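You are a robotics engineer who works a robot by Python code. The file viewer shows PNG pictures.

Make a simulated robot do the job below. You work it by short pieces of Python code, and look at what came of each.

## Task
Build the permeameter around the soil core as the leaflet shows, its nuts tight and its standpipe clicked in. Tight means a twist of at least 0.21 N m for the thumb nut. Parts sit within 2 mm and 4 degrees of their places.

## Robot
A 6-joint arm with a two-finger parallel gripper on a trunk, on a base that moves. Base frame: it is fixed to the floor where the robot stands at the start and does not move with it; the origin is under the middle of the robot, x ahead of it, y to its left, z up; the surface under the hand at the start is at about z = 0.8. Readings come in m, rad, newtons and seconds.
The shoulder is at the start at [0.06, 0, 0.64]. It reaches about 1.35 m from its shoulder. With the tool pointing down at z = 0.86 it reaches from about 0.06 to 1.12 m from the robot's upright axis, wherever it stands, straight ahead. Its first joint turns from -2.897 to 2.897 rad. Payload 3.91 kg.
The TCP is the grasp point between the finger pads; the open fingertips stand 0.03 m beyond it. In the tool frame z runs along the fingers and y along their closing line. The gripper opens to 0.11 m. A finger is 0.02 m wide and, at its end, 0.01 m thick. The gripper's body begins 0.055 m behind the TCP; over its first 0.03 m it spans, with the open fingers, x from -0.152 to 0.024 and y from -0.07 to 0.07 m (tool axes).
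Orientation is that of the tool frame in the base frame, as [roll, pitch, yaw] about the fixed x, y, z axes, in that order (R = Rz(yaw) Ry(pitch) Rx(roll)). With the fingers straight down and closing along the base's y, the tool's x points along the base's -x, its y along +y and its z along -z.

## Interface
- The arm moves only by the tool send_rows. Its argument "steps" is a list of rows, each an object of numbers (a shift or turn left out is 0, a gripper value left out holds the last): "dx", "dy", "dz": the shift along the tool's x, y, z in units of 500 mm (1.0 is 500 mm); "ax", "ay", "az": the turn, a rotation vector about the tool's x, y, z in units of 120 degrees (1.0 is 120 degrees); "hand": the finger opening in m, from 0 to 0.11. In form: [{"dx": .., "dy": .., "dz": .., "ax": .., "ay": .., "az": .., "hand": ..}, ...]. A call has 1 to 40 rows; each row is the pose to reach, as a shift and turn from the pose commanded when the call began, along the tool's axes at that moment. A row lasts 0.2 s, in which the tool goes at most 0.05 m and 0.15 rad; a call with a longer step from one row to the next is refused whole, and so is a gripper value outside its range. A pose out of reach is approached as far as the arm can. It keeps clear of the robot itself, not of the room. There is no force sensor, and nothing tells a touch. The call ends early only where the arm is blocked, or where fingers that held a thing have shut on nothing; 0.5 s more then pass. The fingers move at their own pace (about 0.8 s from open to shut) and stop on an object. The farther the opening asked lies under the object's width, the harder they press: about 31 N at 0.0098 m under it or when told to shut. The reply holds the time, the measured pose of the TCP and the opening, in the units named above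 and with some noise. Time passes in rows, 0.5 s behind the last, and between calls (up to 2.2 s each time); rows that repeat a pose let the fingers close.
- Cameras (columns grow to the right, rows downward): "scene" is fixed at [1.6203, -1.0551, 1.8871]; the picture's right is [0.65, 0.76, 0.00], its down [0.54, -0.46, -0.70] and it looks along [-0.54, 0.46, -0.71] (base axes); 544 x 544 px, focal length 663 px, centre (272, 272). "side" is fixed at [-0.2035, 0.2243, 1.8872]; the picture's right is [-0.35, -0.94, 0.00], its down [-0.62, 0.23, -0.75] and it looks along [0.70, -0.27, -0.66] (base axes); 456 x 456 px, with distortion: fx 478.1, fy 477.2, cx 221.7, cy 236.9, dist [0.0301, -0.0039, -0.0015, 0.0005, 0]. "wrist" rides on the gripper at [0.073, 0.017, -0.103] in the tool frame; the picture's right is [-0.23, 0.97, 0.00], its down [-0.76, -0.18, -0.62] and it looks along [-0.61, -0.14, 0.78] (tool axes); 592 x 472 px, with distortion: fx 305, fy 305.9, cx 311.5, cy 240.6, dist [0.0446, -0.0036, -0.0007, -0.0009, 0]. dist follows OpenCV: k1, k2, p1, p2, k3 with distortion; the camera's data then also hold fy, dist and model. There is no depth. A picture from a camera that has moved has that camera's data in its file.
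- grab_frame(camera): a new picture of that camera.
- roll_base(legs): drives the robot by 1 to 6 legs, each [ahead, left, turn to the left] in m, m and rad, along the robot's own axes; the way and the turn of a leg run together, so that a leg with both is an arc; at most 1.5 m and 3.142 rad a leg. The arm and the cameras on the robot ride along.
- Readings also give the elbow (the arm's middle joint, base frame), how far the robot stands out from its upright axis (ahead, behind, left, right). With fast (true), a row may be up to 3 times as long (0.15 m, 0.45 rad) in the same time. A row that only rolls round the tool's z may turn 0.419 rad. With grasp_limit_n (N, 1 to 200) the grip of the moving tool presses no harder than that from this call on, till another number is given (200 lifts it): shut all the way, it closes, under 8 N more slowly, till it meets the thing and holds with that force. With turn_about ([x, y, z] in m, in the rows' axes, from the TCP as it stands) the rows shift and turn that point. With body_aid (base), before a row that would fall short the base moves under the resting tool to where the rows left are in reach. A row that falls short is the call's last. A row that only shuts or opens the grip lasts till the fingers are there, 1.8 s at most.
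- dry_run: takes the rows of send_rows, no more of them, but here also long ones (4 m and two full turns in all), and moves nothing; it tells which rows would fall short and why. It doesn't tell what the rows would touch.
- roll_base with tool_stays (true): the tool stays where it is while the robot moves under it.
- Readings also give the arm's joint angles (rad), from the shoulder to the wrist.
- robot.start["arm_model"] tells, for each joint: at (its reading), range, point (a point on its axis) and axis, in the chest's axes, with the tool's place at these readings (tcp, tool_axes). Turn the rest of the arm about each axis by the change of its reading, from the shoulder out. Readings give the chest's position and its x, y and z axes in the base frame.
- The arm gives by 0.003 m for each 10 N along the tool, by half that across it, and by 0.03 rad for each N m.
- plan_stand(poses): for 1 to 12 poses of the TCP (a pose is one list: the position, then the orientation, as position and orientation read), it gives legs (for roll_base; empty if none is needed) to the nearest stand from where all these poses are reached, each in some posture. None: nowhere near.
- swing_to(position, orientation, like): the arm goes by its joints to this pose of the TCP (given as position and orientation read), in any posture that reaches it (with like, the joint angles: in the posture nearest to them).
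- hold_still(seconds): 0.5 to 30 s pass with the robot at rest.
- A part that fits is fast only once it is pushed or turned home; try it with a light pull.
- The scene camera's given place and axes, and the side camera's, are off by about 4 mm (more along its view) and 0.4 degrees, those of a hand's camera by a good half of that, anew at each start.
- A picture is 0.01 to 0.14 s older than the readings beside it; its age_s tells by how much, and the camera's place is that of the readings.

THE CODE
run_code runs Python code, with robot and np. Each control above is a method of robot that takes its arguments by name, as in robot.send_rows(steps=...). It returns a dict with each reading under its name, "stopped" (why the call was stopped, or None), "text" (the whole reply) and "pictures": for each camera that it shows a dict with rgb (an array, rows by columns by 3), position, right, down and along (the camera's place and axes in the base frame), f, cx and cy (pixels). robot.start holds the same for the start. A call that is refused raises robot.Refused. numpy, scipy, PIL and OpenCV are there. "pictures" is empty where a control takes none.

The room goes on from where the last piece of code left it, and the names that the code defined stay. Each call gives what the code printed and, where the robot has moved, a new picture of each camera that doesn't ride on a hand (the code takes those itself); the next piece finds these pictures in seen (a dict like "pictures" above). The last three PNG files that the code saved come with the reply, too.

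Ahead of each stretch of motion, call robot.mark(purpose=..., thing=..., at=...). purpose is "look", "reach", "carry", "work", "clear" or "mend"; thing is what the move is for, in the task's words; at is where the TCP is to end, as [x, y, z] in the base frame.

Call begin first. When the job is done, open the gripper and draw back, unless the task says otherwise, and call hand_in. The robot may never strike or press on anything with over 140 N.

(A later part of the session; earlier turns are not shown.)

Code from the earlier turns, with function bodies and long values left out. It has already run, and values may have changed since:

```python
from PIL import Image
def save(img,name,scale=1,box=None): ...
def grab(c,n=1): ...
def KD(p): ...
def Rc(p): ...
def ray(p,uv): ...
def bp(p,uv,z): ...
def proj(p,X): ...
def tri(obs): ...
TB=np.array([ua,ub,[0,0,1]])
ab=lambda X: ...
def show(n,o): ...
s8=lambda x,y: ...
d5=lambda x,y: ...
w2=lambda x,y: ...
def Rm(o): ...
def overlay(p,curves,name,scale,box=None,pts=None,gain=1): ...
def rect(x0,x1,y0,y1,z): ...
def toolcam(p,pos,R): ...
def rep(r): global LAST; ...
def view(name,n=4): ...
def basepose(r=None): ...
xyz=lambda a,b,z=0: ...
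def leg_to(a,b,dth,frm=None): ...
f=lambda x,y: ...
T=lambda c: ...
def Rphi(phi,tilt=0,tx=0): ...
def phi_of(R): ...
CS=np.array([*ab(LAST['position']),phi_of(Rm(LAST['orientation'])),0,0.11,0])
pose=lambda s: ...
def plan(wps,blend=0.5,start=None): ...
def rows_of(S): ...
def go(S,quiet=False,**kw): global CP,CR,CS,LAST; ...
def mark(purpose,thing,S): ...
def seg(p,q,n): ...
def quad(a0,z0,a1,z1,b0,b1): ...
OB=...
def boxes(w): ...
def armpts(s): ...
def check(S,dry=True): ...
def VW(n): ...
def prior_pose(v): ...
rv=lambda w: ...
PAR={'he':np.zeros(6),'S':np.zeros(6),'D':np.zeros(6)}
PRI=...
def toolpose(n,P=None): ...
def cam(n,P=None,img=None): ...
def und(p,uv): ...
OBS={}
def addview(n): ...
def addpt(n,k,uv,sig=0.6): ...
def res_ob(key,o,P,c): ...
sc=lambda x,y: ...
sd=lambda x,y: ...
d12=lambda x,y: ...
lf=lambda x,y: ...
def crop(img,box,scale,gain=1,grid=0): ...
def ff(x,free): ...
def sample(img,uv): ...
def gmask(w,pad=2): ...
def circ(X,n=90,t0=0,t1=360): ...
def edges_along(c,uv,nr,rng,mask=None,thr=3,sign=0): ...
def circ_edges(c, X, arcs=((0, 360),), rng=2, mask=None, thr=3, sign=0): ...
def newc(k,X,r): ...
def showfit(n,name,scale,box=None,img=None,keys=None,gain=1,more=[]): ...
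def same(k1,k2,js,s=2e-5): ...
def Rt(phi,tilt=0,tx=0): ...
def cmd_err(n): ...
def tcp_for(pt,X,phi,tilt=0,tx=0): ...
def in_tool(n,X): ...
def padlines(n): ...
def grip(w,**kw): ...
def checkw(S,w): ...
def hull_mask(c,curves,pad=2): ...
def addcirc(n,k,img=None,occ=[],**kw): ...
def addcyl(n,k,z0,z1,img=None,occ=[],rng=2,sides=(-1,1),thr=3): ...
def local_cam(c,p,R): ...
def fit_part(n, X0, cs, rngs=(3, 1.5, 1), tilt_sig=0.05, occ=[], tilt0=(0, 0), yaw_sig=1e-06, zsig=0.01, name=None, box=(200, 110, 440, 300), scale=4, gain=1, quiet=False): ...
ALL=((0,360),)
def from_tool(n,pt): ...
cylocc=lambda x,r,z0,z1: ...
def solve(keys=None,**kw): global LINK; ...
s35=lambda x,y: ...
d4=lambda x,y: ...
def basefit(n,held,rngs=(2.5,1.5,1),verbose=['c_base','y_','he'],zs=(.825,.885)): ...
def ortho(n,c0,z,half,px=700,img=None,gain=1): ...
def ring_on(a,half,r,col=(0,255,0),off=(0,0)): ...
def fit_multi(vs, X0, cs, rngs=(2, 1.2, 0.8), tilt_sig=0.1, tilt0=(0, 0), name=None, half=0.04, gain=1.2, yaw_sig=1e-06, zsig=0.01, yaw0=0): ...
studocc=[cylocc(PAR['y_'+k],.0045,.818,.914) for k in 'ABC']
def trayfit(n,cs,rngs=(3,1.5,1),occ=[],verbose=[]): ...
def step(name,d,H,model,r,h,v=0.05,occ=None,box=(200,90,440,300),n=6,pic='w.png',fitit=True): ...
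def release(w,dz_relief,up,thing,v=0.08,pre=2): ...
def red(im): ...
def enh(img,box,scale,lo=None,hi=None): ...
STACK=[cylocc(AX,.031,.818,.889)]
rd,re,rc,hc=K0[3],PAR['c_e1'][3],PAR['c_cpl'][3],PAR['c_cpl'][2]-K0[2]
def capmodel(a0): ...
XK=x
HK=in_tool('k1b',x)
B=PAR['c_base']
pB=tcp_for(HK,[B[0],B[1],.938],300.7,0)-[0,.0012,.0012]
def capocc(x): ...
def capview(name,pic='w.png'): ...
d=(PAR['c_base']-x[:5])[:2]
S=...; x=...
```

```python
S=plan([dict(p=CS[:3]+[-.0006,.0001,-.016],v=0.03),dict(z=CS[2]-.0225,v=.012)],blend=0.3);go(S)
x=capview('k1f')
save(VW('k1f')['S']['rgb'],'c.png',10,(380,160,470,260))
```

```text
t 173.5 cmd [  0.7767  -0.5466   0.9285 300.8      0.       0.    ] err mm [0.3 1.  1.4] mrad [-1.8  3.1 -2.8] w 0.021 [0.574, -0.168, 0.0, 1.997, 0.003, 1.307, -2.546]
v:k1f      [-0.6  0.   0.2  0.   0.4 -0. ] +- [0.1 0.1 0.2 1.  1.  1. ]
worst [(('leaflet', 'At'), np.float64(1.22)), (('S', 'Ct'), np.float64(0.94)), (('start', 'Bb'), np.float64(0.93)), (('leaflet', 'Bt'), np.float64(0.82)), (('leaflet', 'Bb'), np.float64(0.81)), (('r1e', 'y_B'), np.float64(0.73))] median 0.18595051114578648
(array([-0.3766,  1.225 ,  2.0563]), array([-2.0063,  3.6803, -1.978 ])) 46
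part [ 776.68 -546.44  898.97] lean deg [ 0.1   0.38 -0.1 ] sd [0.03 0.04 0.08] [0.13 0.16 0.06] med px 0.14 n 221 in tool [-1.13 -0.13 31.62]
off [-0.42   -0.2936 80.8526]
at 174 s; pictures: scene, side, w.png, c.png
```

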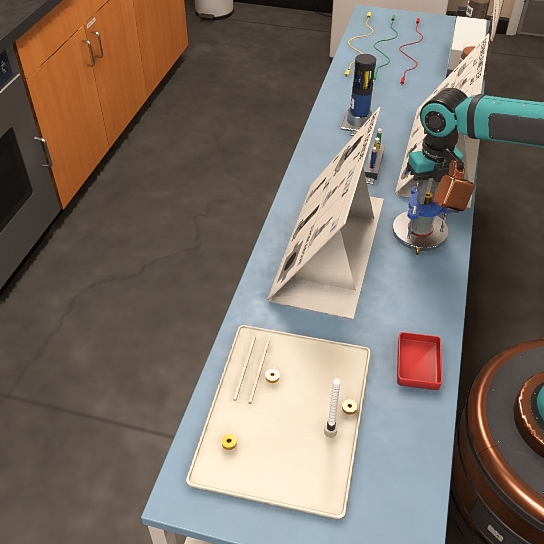

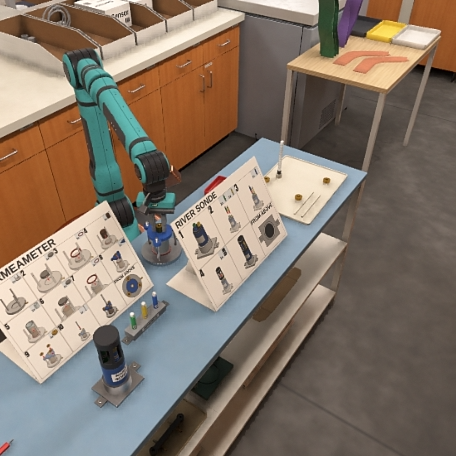

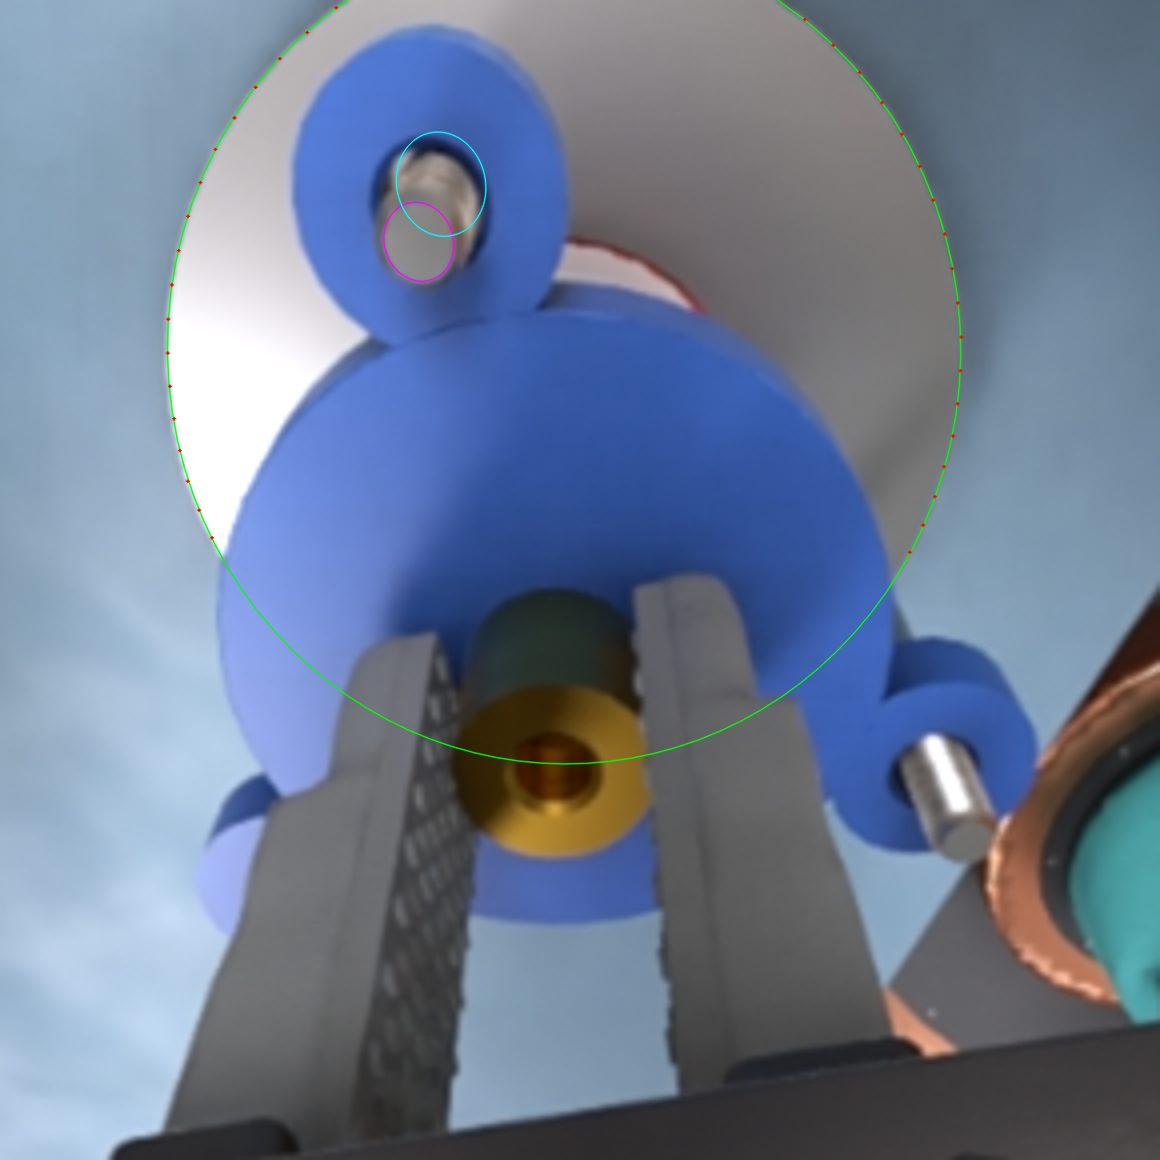

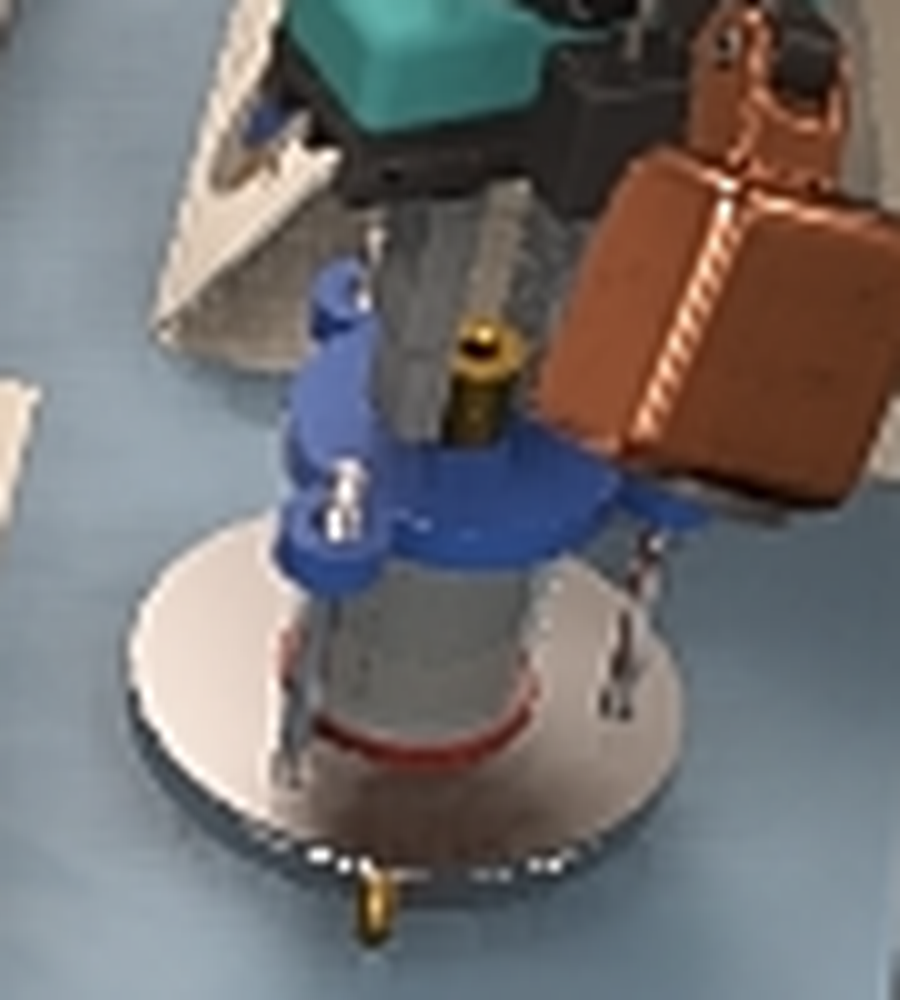

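```python
S=plan([dict(p=CS[:3]+[.0002,.0002,-.0048],v=.012)],blend=0.2);go(S)
x=capview('k1g')
```

```text
t 174.4 cmd [  0.7769  -0.5464   0.9237 300.8      0.       0.    ] err mm [0.1 1.2 5.9] mrad [ 0.   1.9 -2.8] w 0.021 [0.574, -0.168, 0.0, 1.998, 0.002, 1.306, -2.546]
v:k1g      [-0.1 -0.   0.2 -0.   0.1 -0. ] +- [0.1 0.1 0.3 1.  1.  1. ]
worst [(('leaflet', 'At'), np.float64(1.22)), (('S', 'Ct'), np.float64(0.94)), (('start', 'Bb'), np.float64(0.93)), (('leaflet', 'Bt'), np.float64(0.82)), (('leaflet', 'Bb'), np.float64(0.81)), (('r1e', 'y_B'), np.float64(0.73))] median 0.1854780656102081
(array([-0.3901,  1.2709,  5.9263]), array([-0.3601,  2.3359, -2.3118])) 48
part [ 776.91 -546.14  898.03] lean deg [ 0.17  0.39 -0.12] sd [0.03 0.04 0.08] [0.13 0.17 0.05] med px 0.13 n 225 in tool [-1.13 -0.13 31.63]
off [-0.1914 -0.0038 79.9061]
at 174 s; pictures: scene, side, w.png
```

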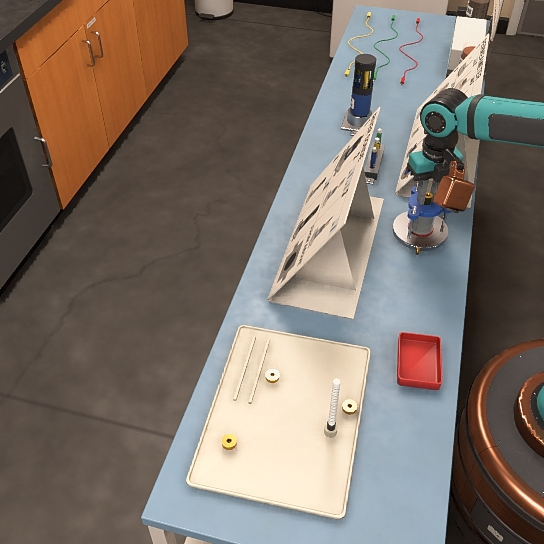

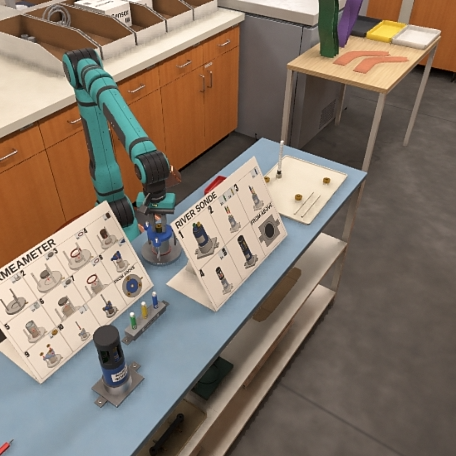

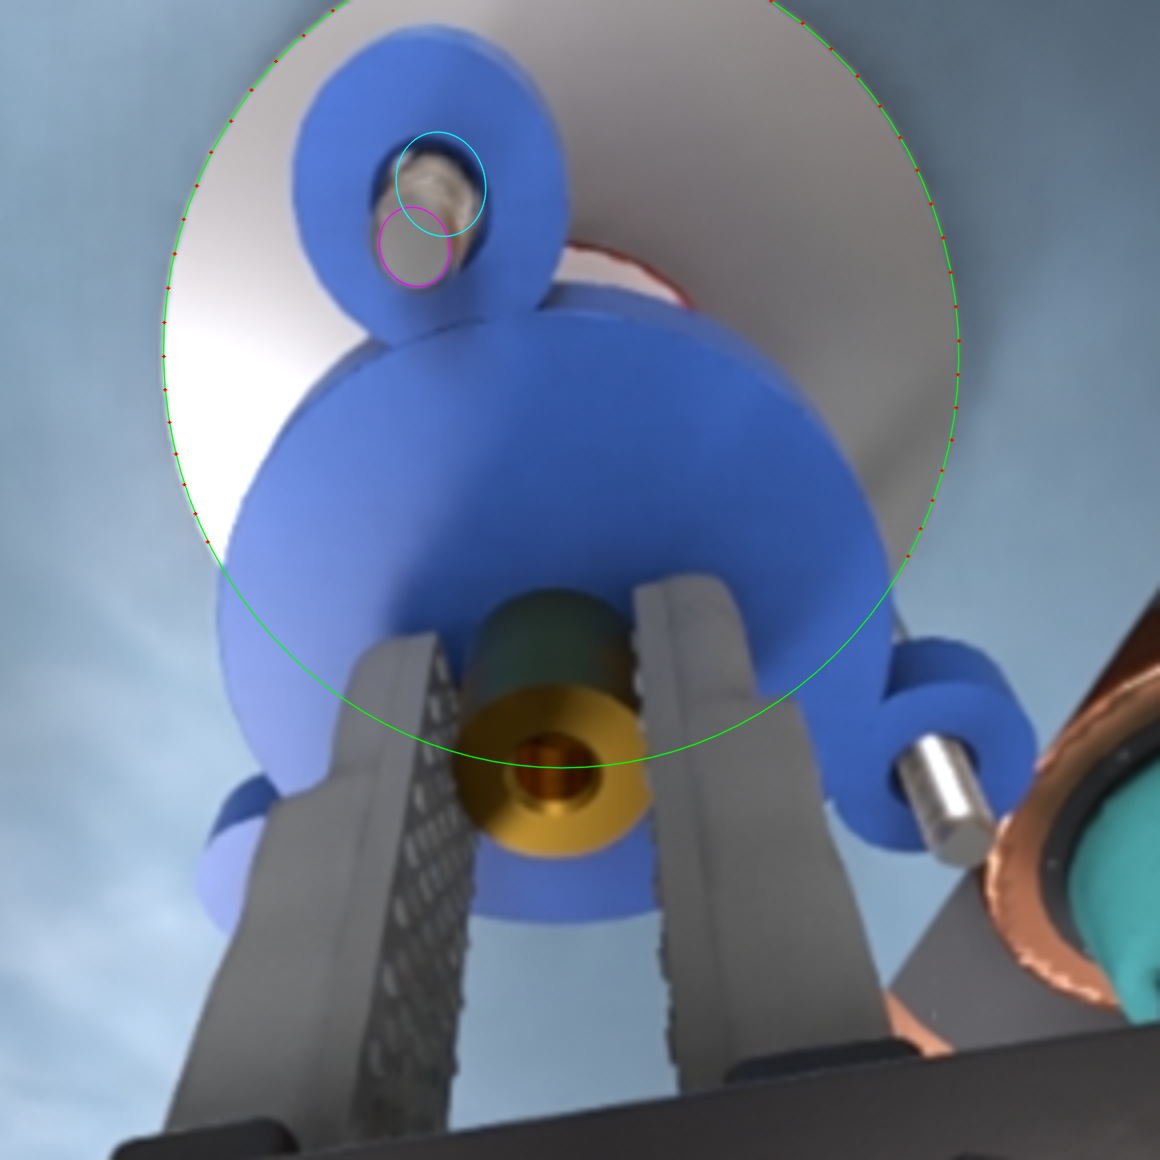

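```python
release(.04,.0045,.055,'blue top cap',pre=3,v=0.1)
v=view('k1h',8);addview('k1h');v['S']=grab('scene',6);XC=np.r_[PAR['c_base'][:2],.898]
for rng in(2.5,1.5,1):
    addcirc('k1h','c_base',occ=capocc(XC)+STACK+studocc,rng=rng);_=solve(it=2,verbose=False)
x=fit_part('k1h',XC,capmodel(0.6),yaw_sig=.05,rngs=(1.5,1),name='w.png',box=(170,0,460,260));print((x[:3]-PAR['c_base'][:3])*1000)
c=cam('s1g');d=ray(c,(150+412/4,60+500/4))[0];hA=np.linalg.norm(PAR['y_A'][:2]-c['position'][:2])-.004;print('thread starts',c['position'][2]+d[2]*hA/np.linalg.norm(d[:2]),PAR['c_At'])
B=PAR['c_base'];STUD={k:B[:2]+.05*np.array([np.cos(np.radians(a)),np.sin(np.radians(a))]) for k,a in zip('CAB',(.6,120.6,240.6))}
def clear(s,keys=('L1','L2')):
    p,R=pose(s);out=(9,'')
    for k in keys:
        P_,rad=OB[k];Y=(P_@TB-p)@R
        for n,(lo,hi) in boxes(s[5]).items():
            d=np.linalg.norm(np.maximum(np.maximum(np.array(lo)-Y,Y-np.array(hi)),0),axis=1).min()-rad
            if d<out[0]:out=(d,k+n)
    return out
for k in 'CAB':
    print(k,STUD[k],'az',armpts(np.r_[STUD[k],.93,0,0,.036,0])[4])
    print('  ',' '.join('%d:%d%s'%(ph,1000*clear(np.r_[STUD[k],.93,ph,0,.036,0])[0],clear(np.r_[STUD[k],.93,ph,0,.036,0])[1]) for ph in range(100,400,10)))
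```

```text
t 176.6 cmd [  0.7769  -0.5464   0.9787 300.8      0.       0.04  ] err mm [0.7 1.  0.6] mrad [-0.8  1.4 -2.8] w 0.0404 
part [ 776.85 -546.2   897.99] lean deg [ 0.14  0.03 -0.22] sd [0.04 0.06 0.15] [0.15 0.16 0.09] med px 0.12 n 225 in tool [-1.59 -0.69 81.6 ]
[-0.2534 -0.0498 79.8726]
thread starts 0.8947754491276348 [ 0.7515 -0.5031  0.9143  0.0029 -0.0025]
C [ 0.8271 -0.5456] az 152.14463335895846
   100:-2L1cop 110:-2L1cop 120:2L1cop 130:20L1cop 140:37L1cop 150:48L2cop 160:43L2cop 170:43L2cop 180:47L2cop 190:43L2cop 200:43L2cop 210:48L2cop 220:57L2cop 230:61L1cam 240:44L1cam 250:30L1cam 260:24L1cam 270:22L1cam 280:17L1cam 290:15L1cam 300:20L1cam 310:34L1cam 320:50L1cam 330:60L1body 340:59L1body 350:61L1body 360:64L1body 370:61L1body 380:59L1body 390:57L1cop
A [ 0.7517 -0.5031] az 151.89249330534943
   100:26L1cop 110:37L1body 120:32L1body 130:16L2cop 140:-2L2cop 150:-2L2cop 160:-2L2cop 170:-2L2cop 180:-2L2cop 190:-2L2cop 200:-2L2cop 210:-2L2cop 220:-2L2cop 230:0L2cop 240:4L1cam 250:0L1cam 260:13L1cam 270:27L1cam 280:39L1cam 290:37L1body 300:32L1body 310:30L1body 320:33L1body 330:35L1body 340:31L2cam 350:27L2cam 360:25L2cam 370:20L2cam 380:2L1cop 390:-2L1cop
B [ 0.7526 -0.5897] az 160.72407192147296
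   100:35L1cop 110:36L2cop 120:15L2cop 130:1L2cop 140:-2L2cop 150:-2L2cop 160:-2L2cop 170:-2L2cop 180:-2L2cop 190:-2L2cop 200:-2L2cop 210:-2L2cop 220:-2L2cop 230:0L2cop 240:16L2cop 250:36L2cop 260:60L2cop 270:72L1cam 280:71L2body 290:69L2body 300:70L2body 310:61L2cam 320:49L2cam 330:39L2cam 340:32L2cam 350:28L2cam 360:26L2cam 370:21L2cam 380:20L2cam 390:21L2cam
at 177 s; pictures: scene, side, w.png
```

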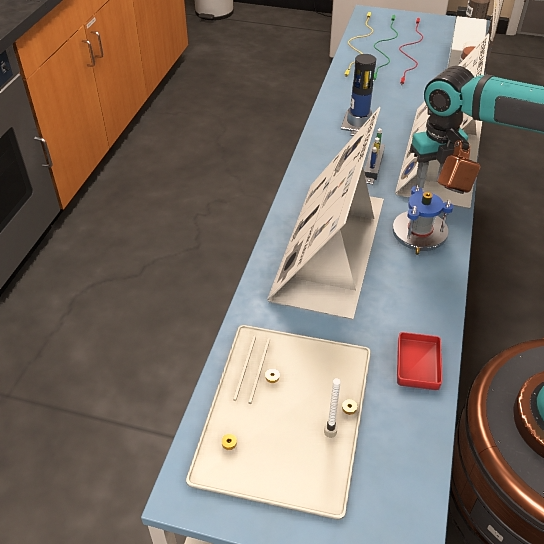

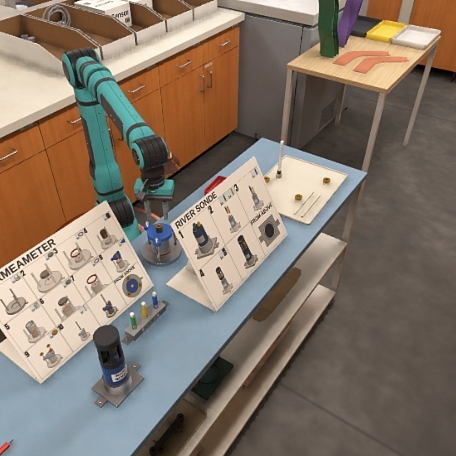

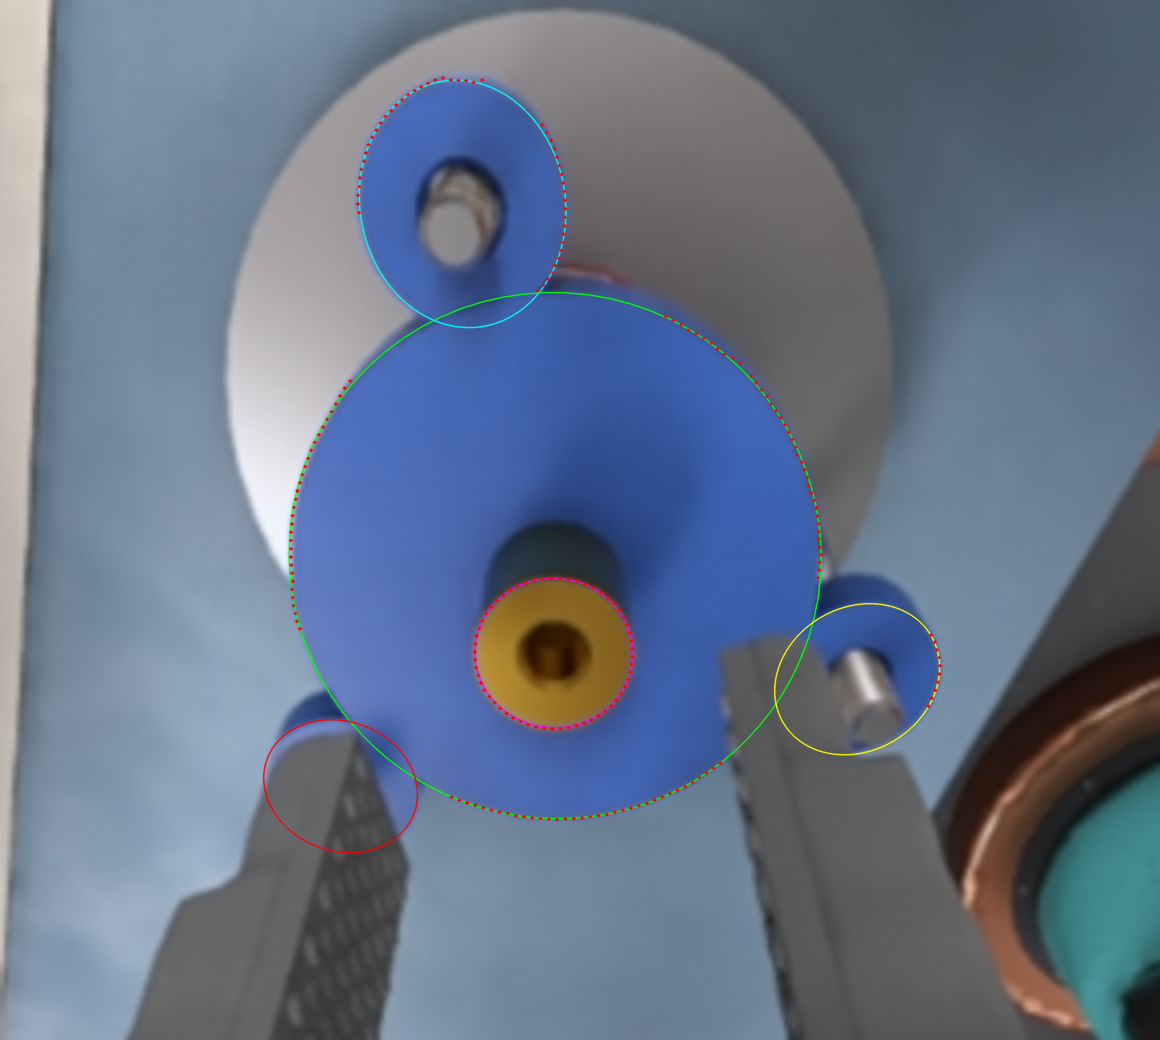

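```python
def nutphase(n,X,arcs=((-90,90),),N=12,rng=2.5):
    c=cam(n);uv=circ_edges(c,np.r_[X[:3],.0137],arcs=arcs,rng=rng,mask=gmask(VW(n)['width']))
    Q=bp(c,uv,X[2])[:,:2]-X[:2];r=np.linalg.norm(Q,axis=1);t=np.arctan2(Q[:,1],Q[:,0])
    out=[]
    for N in np.atleast_1d(N):
        A=np.c_[np.ones(len(t)),np.cos(t),np.sin(t),np.cos(N*t),np.sin(N*t)];k=np.linalg.lstsq(A,r,rcond=None)[0]
        out.append((int(N),round(1000*np.hypot(k[3],k[4]),3),round(float((np.degrees(np.arctan2(k[4],k[3]))/N+180/N)%(360/N)),1),round(1000*np.std(A@k-r),3)))
    return out
print(nutphase('s2a',PAR['c_nut2'],N=[8,10,12,14,16]))
print(nutphase('s1b',PAR['c_nut2']),nutphase('k1a',PAR['c_nut2'][:3]+[-.0006,-.0015,0],rng=5))
print('nut1',nutphase('c1a',PAR['c_nut1']),nutphase('y1a',PAR['c_nut1']),'nut3',nutphase('s1b',PAR['c_nut3']),nutphase('y1a',PAR['c_nut3']),nutphase('s1a',PAR['c_nut3']))
c=cam('k1a');print(bp(c,(77/2.4,66/2.4),.822),PAR['nut2'])
```

```text
[(8, np.float64(0.044), 44.5, np.float64(0.128)), (10, np.float64(0.037), 1.7, np.float64(0.129)), (12, np.float64(0.176), 16.2, np.float64(0.047)), (14, np.float64(0.012), 2.3, np.float64(0.131)), (16, np.float64(0.02), 3.6, np.float64(0.131))]
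[(12, np.float64(0.163), 16.8, np.float64(0.065))] [(12, np.float64(0.203), 17.5, np.float64(0.05))]
nut1 [(12, np.float64(0.213), 13.3, np.float64(0.072))] [(12, np.float64(0.169), 13.5, np.float64(0.052))] nut3 [(12, np.float64(0.283), 26.6, np.float64(0.378))] [(12, np.float64(0.236), 24.3, np.float64(0.449))] [(12, np.float64(0.174), 24.4, np.float64(0.108))]
[ 0.4974 -1.2182  0.822 ] [ 0.4973 -1.2168  0.8213]
at 177 s; pictures: none, as the robot has not moved
```

```python
OB['pipe']=(seg([.670,-1.1465,.81],[.670,-1.1465,.963],50),0.0075)
OB['stack']=(np.r_[circ([*B[:2],.92,.011],20),circ([*B[:2],.898,.04],30)],0.)
N2=np.array([.4971,-1.2186,.822]);pN=np.r_[N2[:2]-[.0008,.0008],.8393]
S=plan([dict(p=(0.775,-0.975,0.98),hand=0.044,phi=310),dict(p=(0.565,-1.06,0.97),phi=315),dict(p=pN+[0.005,0.02,.11],phi=316.8),dict(p=pN+[0,0,.06],v=.15),dict(p=pN+[0,0,.022],v=0.1)]);check(S)
robot.mark(purpose='reach',thing='first thumb nut',at=(pN@TB).tolist());go(S)
NUT=[(0,0,0,.0137,ALL,0),(0,0,-.0137,.0137,((125,235),),0)]
v=view('n2a',6);addview('n2a')
x=fit_part('n2a',N2,NUT[:1],tilt_sig=1e-3,zsig=3e-4,name='w.png',box=(240,110,400,250),scale=7);N2=x[:3];print(nutphase('n2a',N2,arcs=ALL,rng=1.5),cmd_err('n2a'))
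```

```text
25 rows {'L2': (0.054, 'cam', 13), 'L1': (0.079, 'body', 0), 'pipe': (0.055, 'cop', 17), 'studs': (0.036, 'fing-', 1), 'stack': (0.029, 'fing+', 1)} maxL 0.982 j6 [-145. -104.] every row is in reach
t 182.4 cmd [  0.4963  -1.2194   0.8613 316.8      0.       0.044 ] err mm [ 0.5 -1.3 -0.8] mrad [ 1.9 -3.2 -0. ] w 0.0431 [-0.438, 0.476, 0.0, 1.314, 0.0, 1.349, -1.815]
part [  497.11 -1218.25   821.79] lean deg [ 0.  0. -0.] sd [0.09 0.12 0.25] [0.06 0.06 0.  ] med px 0.20 n 80 in tool [ 0.58  1.93 39.11]
[(12, np.float64(0.176), 16.0, np.float64(0.056))] (array([-0.1778, -0.6866, -0.4054]), array([ 0.8887, -2.4366,  0.6947]))
at 182 s; pictures: scene, side, w.png
```

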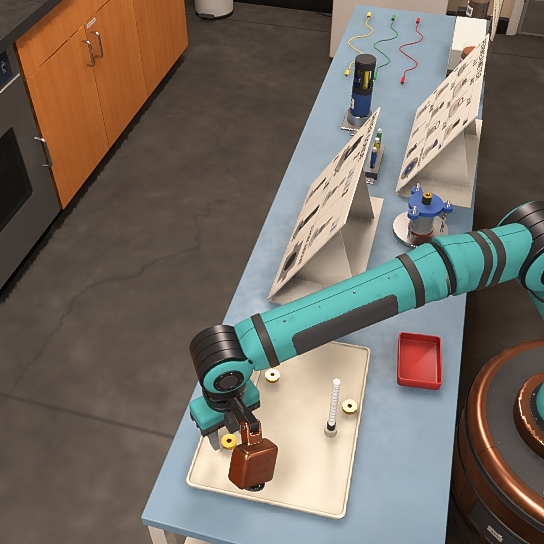

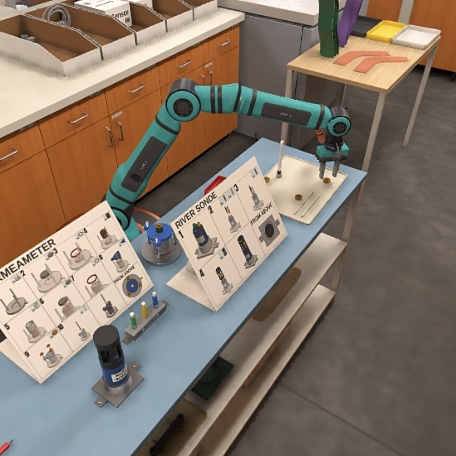

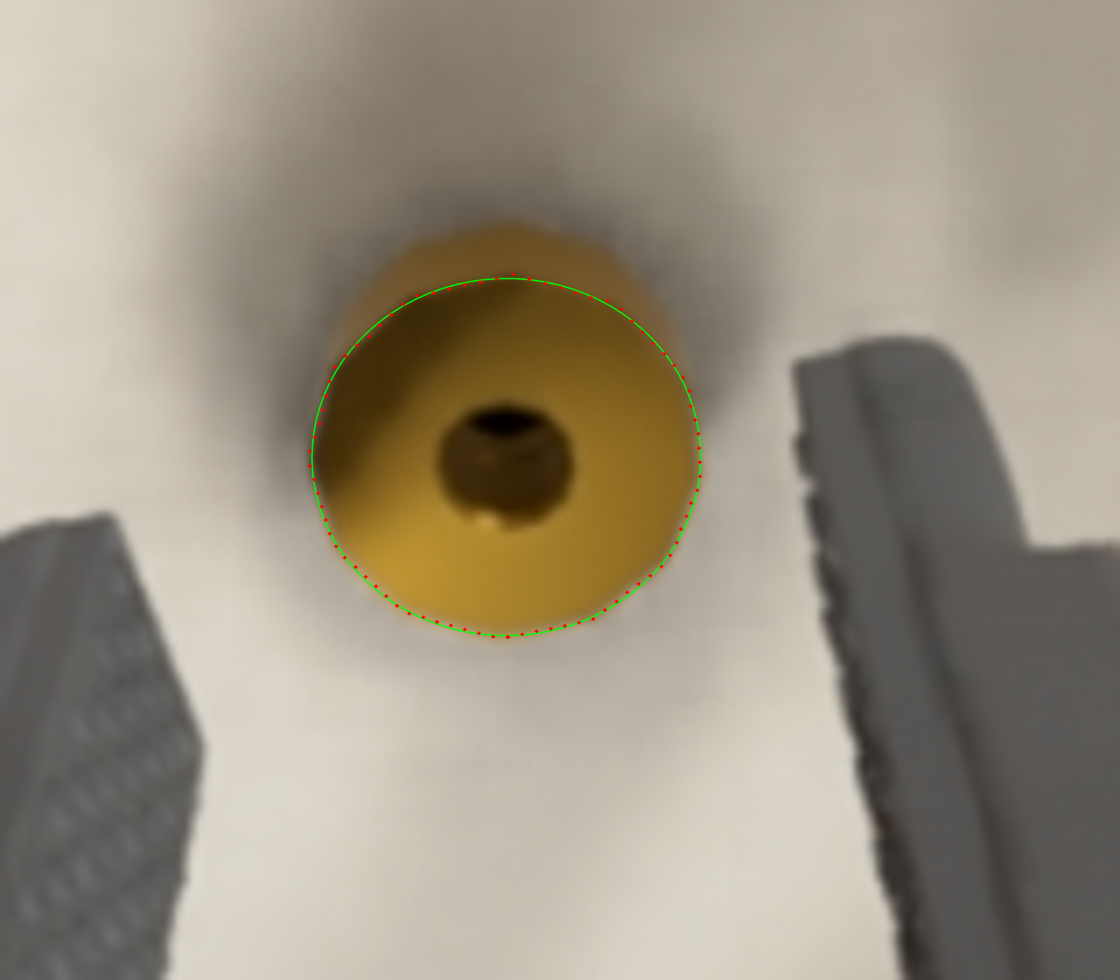

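```python
S=plan([dict(p=(N2[0]-.0003,N2[1]-.0003,CS[2]-.01),phi=316.3,v=0.06),dict(z=.8393,v=0.04)],blend=0.3);S=np.r_[S,S[-1:],S[-1:]];S[-1,5]=0;go(S,grasp_limit_n=22)
v=view('n2b',6);addview('n2b')
x=fit_part('n2b',N2,NUT,tilt_sig=.01,zsig=1e-3,name='w.png',box=(240,130,400,270),scale=6);HN=in_tool('n2b',x)
pB=tcp_for(HN,[*STUD['C'],.9143+.0137+.014],320,0)-[-.0002,.0012,.0015]
S=plan([dict(z=0.87,v=0.1),dict(p=(0.50,-1.195,0.95)),dict(p=(0.57,-1.06,0.975)),dict(p=(0.79,-0.965,0.98)),dict(p=(pB[0],pB[1]-.02,.98),phi=320),dict(p=(pB[0],pB[1],.975),v=.07),dict(p=pB,v=0.04)]);checkw(S,.027)
```

```text
t 184.6 cmd [  0.4968  -1.2185   0.8393 316.3      0.       0.    ] err mm [ 0.9  0.9 -0.4] mrad [4.6 2.5 0.7] w 0.0271 [-0.436, 0.476, 0.0, 1.353, -0.003, 1.307, -1.806]
part [  498.01 -1218.78   822.27] lean deg [ 0.55  0.38 -0.  ] sd [0.15 0.21 0.41] [0.42 0.45 0.  ] med px 0.29 n 66 in tool [-1.   -0.19 17.2 ]
28 rows {'L2': (0.053, 'cam', 11), 'L1': (0.06, 'cam', 27), 'pipe': (0.058, 'cop', 6), 'studs': (0.019, 'fing+', 27), 'stack': (0.019, 'fing-', 27)} maxL 0.974 j6 [-168. -103.] every row is in reach
at 185 s; pictures: scene, side, w.png
```

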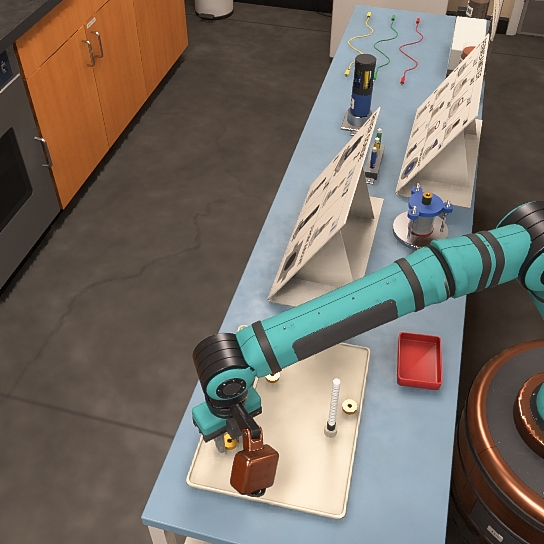

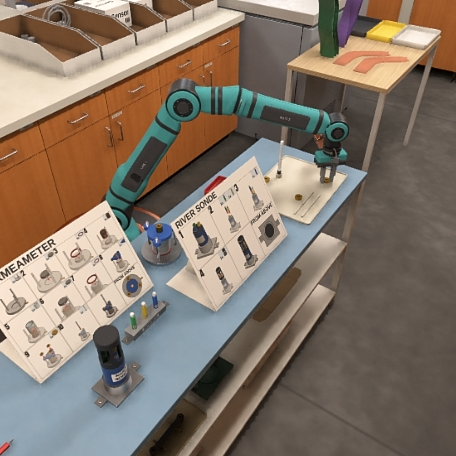

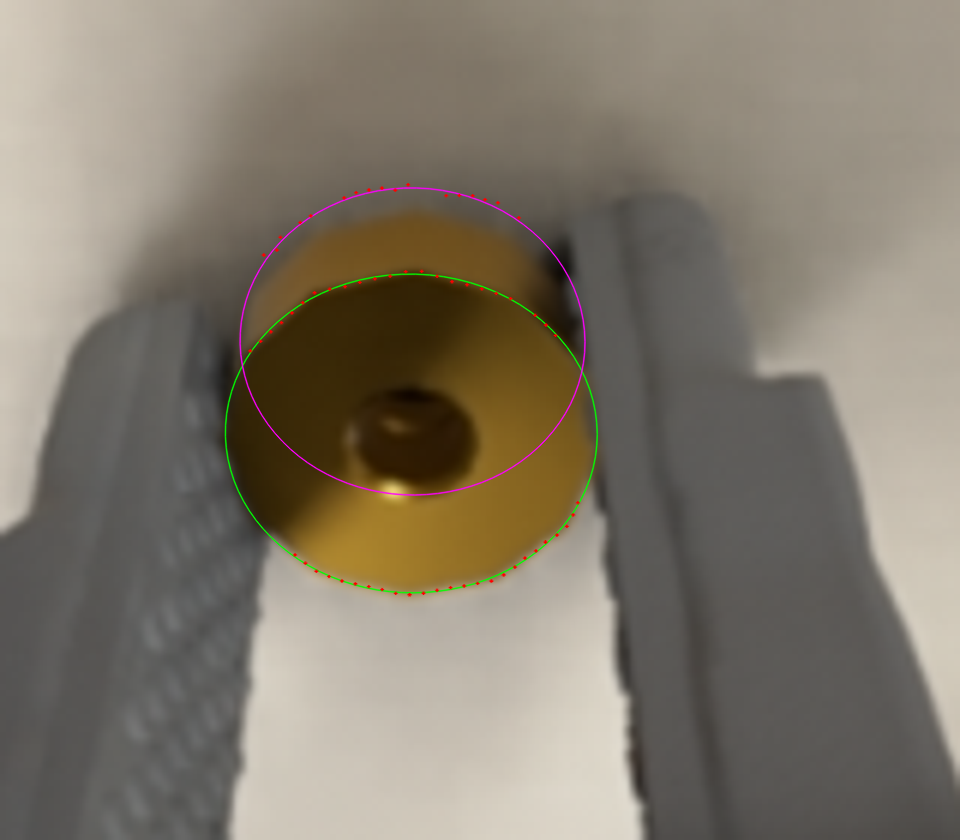

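```python
NUT=[(0,0,0,.0137,ALL,0),(0,0,-.01,.0137,((125,235),),0)]
robot.mark(purpose='carry',thing='first thumb nut',at=xyz(*STUD['C'],0.935).tolist());go(S)
# the seated cap now serves as the fixed reference
newc('k_cap',[.77685,-.5462,.898],.0399);newc('k_cpl',[.77685,-.5462,.8980+hc],.0109);same('k_cap','k_cpl',(0,1))
for k,a in zip('CAB',(.4,120.4,240.4)):
    newc('k_e'+k,[.77685+.05*np.cos(np.radians(a)),-.5462+.05*np.sin(np.radians(a)),.898],.0129)
for k in ['k_cap','k_cpl','k_eA','k_eB','k_eC']: PRI[k]=(PAR[k].copy(),np.array([.0001,.0001,.0001,.0001,.1]))
NUTS={}
def asmfit(n,held=[],rngs=(3,1.5,1)):
    addview(n)
    eo={k:cylocc(PAR['k_e'+k],.013,.886,.898) for k in 'ABC'};co=[cylocc(PAR['k_cpl'],.011,.898,.92)];do=[cylocc(PAR['k_cap'],.04,.886,.898)]
    top=held+[cylocc(STUD[k],.0042,.898,.9143) for k in 'ABC']+[cylocc(STUD[k],.014,.898,z) for k,z in NUTS.items()]
    for rng in rngs:
        addcirc(n,'k_cap',occ=list(eo.values())+co+top,rng=rng,arcs=((-100,100),));addcirc(n,'k_cpl',occ=held+top[3+len(held):],rng=rng)
        for k in 'ABC':
            if k not in NUTS: addcirc(n,'k_e'+k,occ=do+co+top,rng=rng,arcs=((-100,100),))
        addcirc(n,'c_base',occ=list(eo.values())+do+co+top+STACK+studocc,rng=rng)
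        _=solve(keys=['v:'+n],it=2,verbose=False)
    e=cmd_err(n);print(n,'corr',np.round(PAR['v:'+n]*1000,1),'cmd err',np.round(e[0],2),np.round(e[1],1),'rms',{k[1]:round(x[1],2) for k,x in _.items()})
def nutview(name,k,pic='w.png',n=6,H=None,box=(170,40,460,300),scale=4):
    v=view(name,n);addview(name);H=HN if H is None else H;x=from_tool(name,H)
    asmfit(name,[cylocc(x,.014,x[2]-.014,x[2])])
    x=fit_part(name,from_tool(name,H),NUT,tilt_sig=.02,zsig=2e-3,rngs=(2,1.2))
    print('nut off stud',np.round((x[:2]-STUD[k])*1000,2),'top',round(x[2]*1000,2),'| by grip',np.round((from_tool(name,H)-np.r_[STUD[k],0])*1000,2))
    if pic:showfit(name,pic,scale,box,gain=1.3,more=[circ([*x[:3],.0137]),circ([*STUD[k],.9143,.003])])
    return x
x=nutview('n2c','C')
```

```text
t 191.5 cmd [  0.8267  -0.546    0.9577 320.       0.       0.    ] err mm [0.9 0.8 0.8] mrad [ 1.7  1.1 -2.9] w 0.0271 [0.623, -0.251, 0.0, 2.016, 0.0, 1.374, -2.927]
n2c corr [-0.7  0.3  0.1 -0.2  0.3 -1.5] cmd err [-0.14  1.31  1.61] [ 1.   0.4 -4.9] rms {'k_cap': np.float64(0.18), 'k_cpl': np.float64(0.39), 'k_eB': np.float64(0.18), 'c_base': np.float64(0.1)}
part [ 827.65 -546.21  940.58] lean deg [-0.33 -0.33  0.  ] sd [0.15 0.19 0.43] [0.57 0.64 0.  ] med px 0.21 n 76 in tool [-1.85 -0.41 18.72]
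nut off stud [ 0.55 -0.59] top 940.58 | by grip [  0.05   0.12 942.11]
at 192 s; pictures: scene, side, w.png
```

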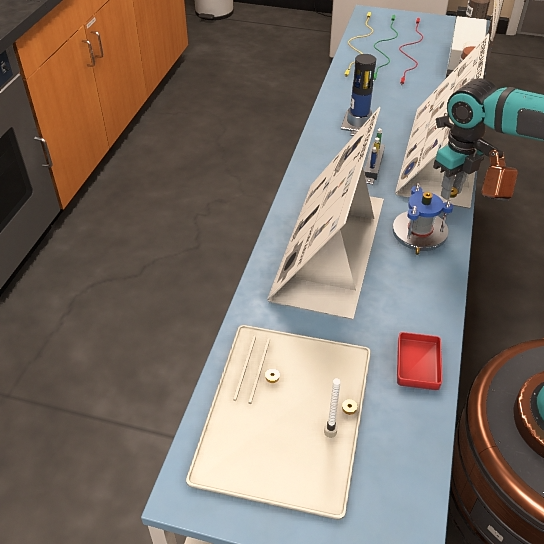

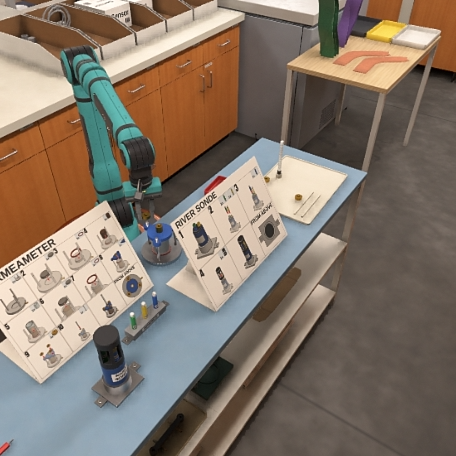

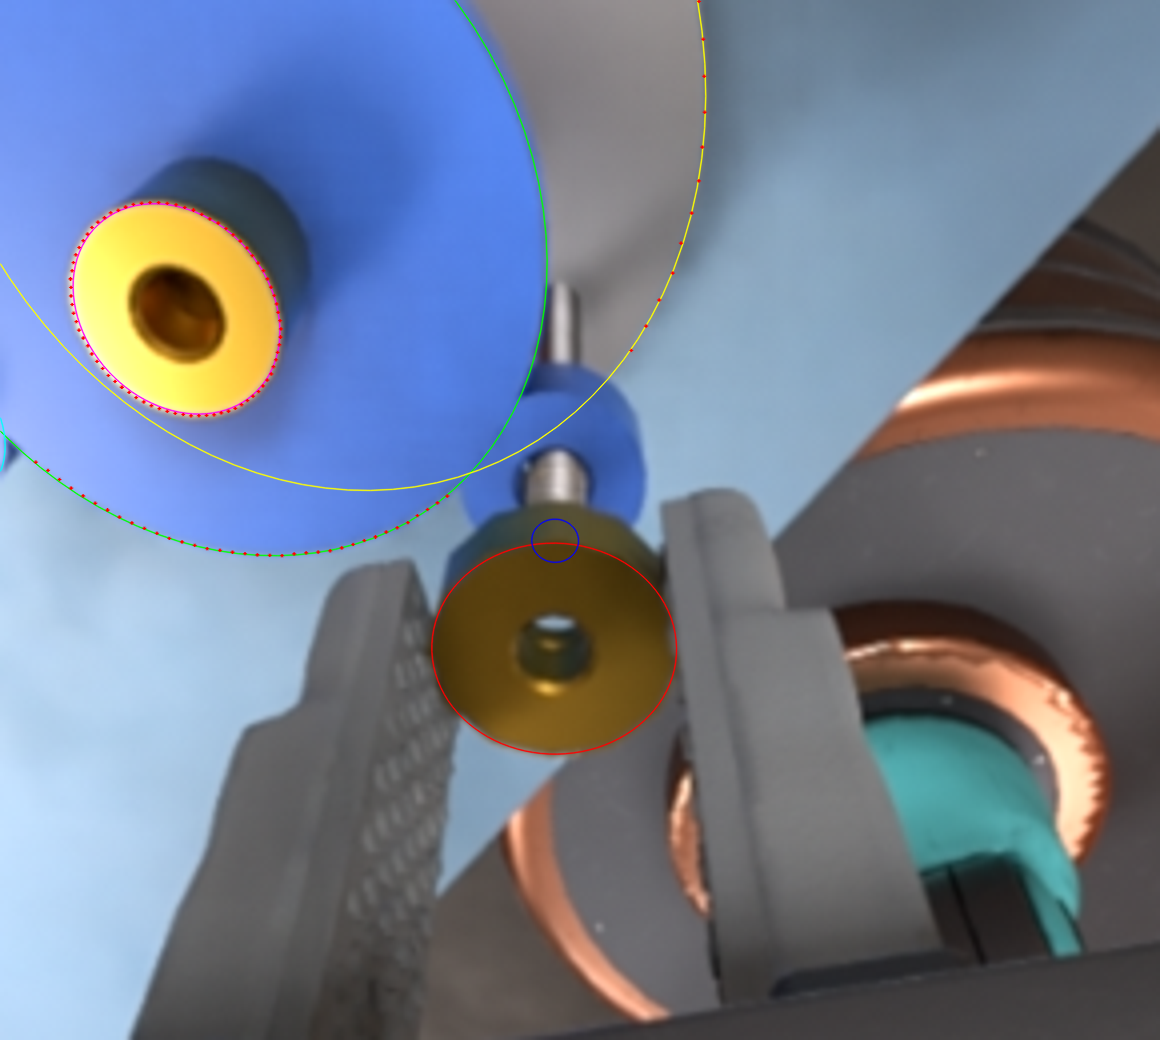

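```python
v=VW('n2c');v['S']=grab('scene',10);v['img']['rgb']=grab('wrist',16)['rgb']
a=crop(v['S']['rgb'],(430,165,480,225),14);b=enh(v['S']['rgb'],(205,410,255,470),14,170,250)
Image.fromarray(np.hstack([a,b])).save('c.png')
x=fit_part('n2c',from_tool('n2c',HN),NUT,tilt_sig=.003,zsig=2e-4,rngs=(2,1.2))
overlay(cam('n2c'),[circ([*x[:3],.0137]),circ([x[0],x[1],x[2]-.01,.0137],30,80,200),circ([*x[:3],.0048]),circ([x[0],x[1],x[2]-.0094,.0042],20,270,370)],'w.png',12,(268,155,348,235),gain=1.8);
```

```text
part [ 827.21 -545.66  941.92] lean deg [ 0.02  0.01 -0.  ] sd [0.1  0.1  0.18] [0.16 0.17 0.  ] med px 0.30 n 75 in tool [-1.15 -0.28 17.38]
at 192 s; pictures: c.png, w.png
```

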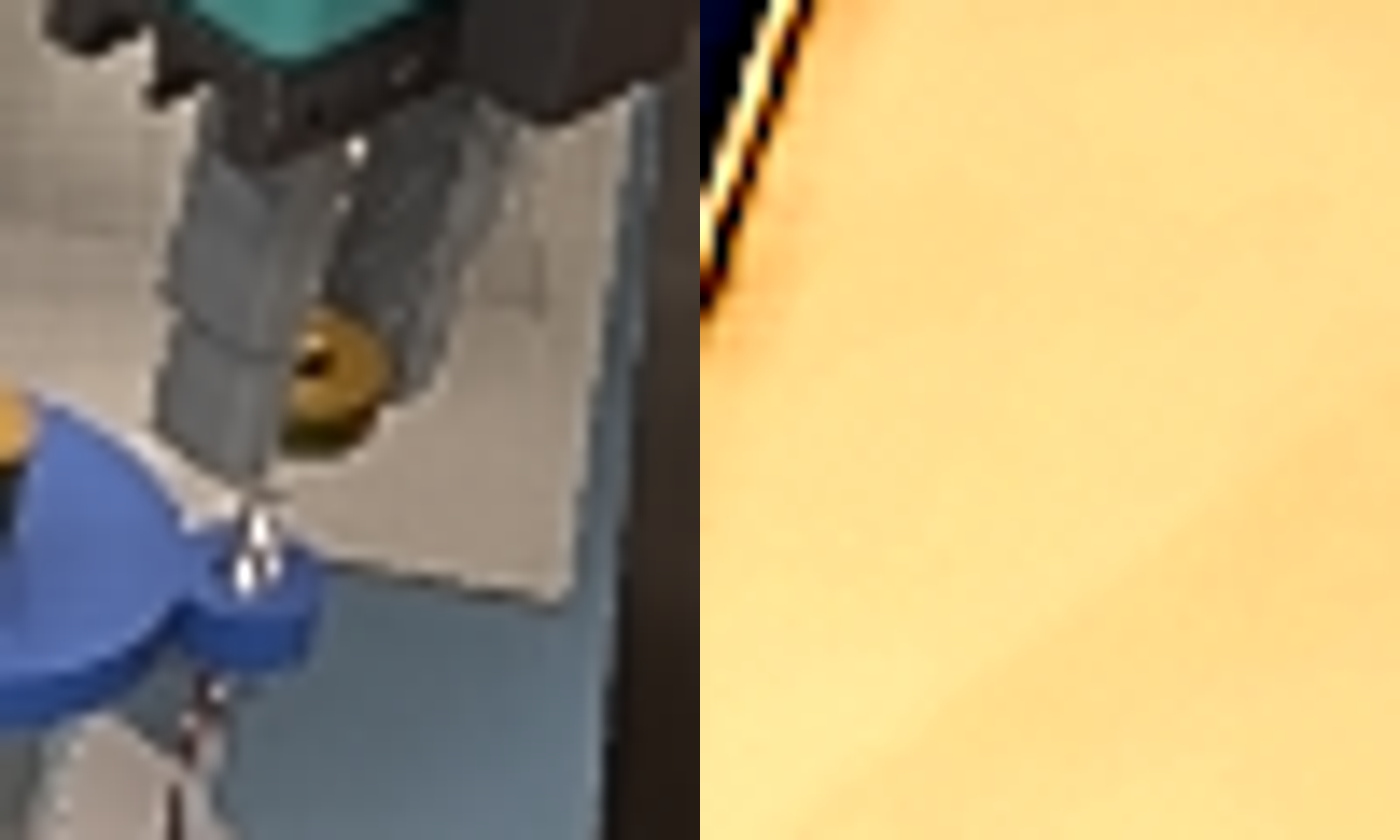

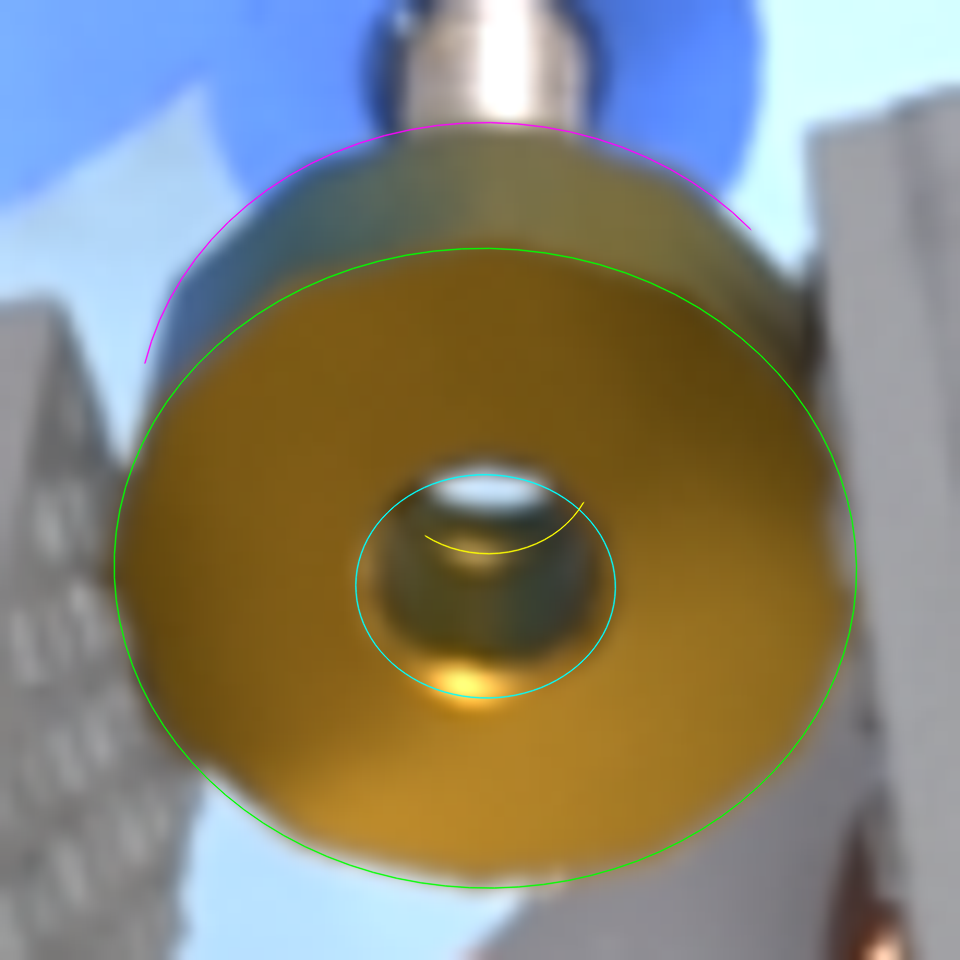

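```python
HN=np.array([-.0014,-.0003,.0179]);NUT=[(0,0,0,.0136,ALL,0),(0,0,-.0098,.0136,((125,235),),0)]
x=from_tool('n2c',HN);d=STUD['C']-x[:2]
S=plan([dict(p=CS[:3]+[d[0],d[1],-.0115],v=0.025)],blend=0.3);go(S,quiet=True)
x=nutview('n2d','C',pic=None);d=STUD['C']-from_tool('n2d',HN)[:2]
if np.linalg.norm(d)<.0009:
    S=plan([dict(p=CS[:3]+[d[0]*.8,d[1]*.8,-.0015],v=0.01),dict(z=CS[2]-.007,v=.012)],blend=0.3);go(S,quiet=True)
    x=nutview('n2e','C')
```

```text
t 192.6 cmd [  0.8264  -0.5458   0.9462 320.       0.       0.    ] err mm [0.5 2.3 2.9] mrad [ 1.7  1.1 -2.9] w 0.0271 
n2d corr [-0.4 -0.  -0.3 -0.6 -0.2 -1.6] cmd err [-0.37  1.5   2.51] [ 0.8  0.5 -5.1] rms {'k_cap': np.float64(0.2), 'k_cpl': np.float64(0.38), 'k_eB': np.float64(0.19), 'c_base': np.float64(0.05)}
part [ 826.72 -545.22  931.13] lean deg [-0.19 -0.11  0.  ] sd [0.16 0.2  0.43] [0.58 0.63 0.  ] med px 0.20 n 72 in tool [-1.14 -0.23 17.58]
nut off stud [-0.38  0.4 ] top 931.13 | by grip [ -0.23   0.18 930.81]
t 193.7 cmd [  0.8266  -0.546    0.9392 320.       0.       0.    ] err mm [0.3 0.6 2.6] mrad [ 1.7  1.1 -2.9] w 0.0271 
n2e corr [-0.8 -0.5 -0.  -0.6 -0.2 -1.9] cmd err [-0.27  1.07  2.7 ] [ 1.   1.3 -4.3] rms {'k_cap': np.float64(0.21), 'k_cpl': np.float64(0.39), 'k_eB': np.float64(0.27), 'c_base': np.float64(0.15)}
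part [ 827.1  -546.02  923.9 ] lean deg [-0.43 -0.21  0.  ] sd [0.15 0.19 0.43] [0.59 0.64 0.  ] med px 0.23 n 76 in tool [-1.37 -0.34 18.  ]
nut off stud [-0.01 -0.4 ] top 923.9 | by grip [  0.04  -0.39 924.  ]
at 194 s; pictures: scene, side, w.png
```

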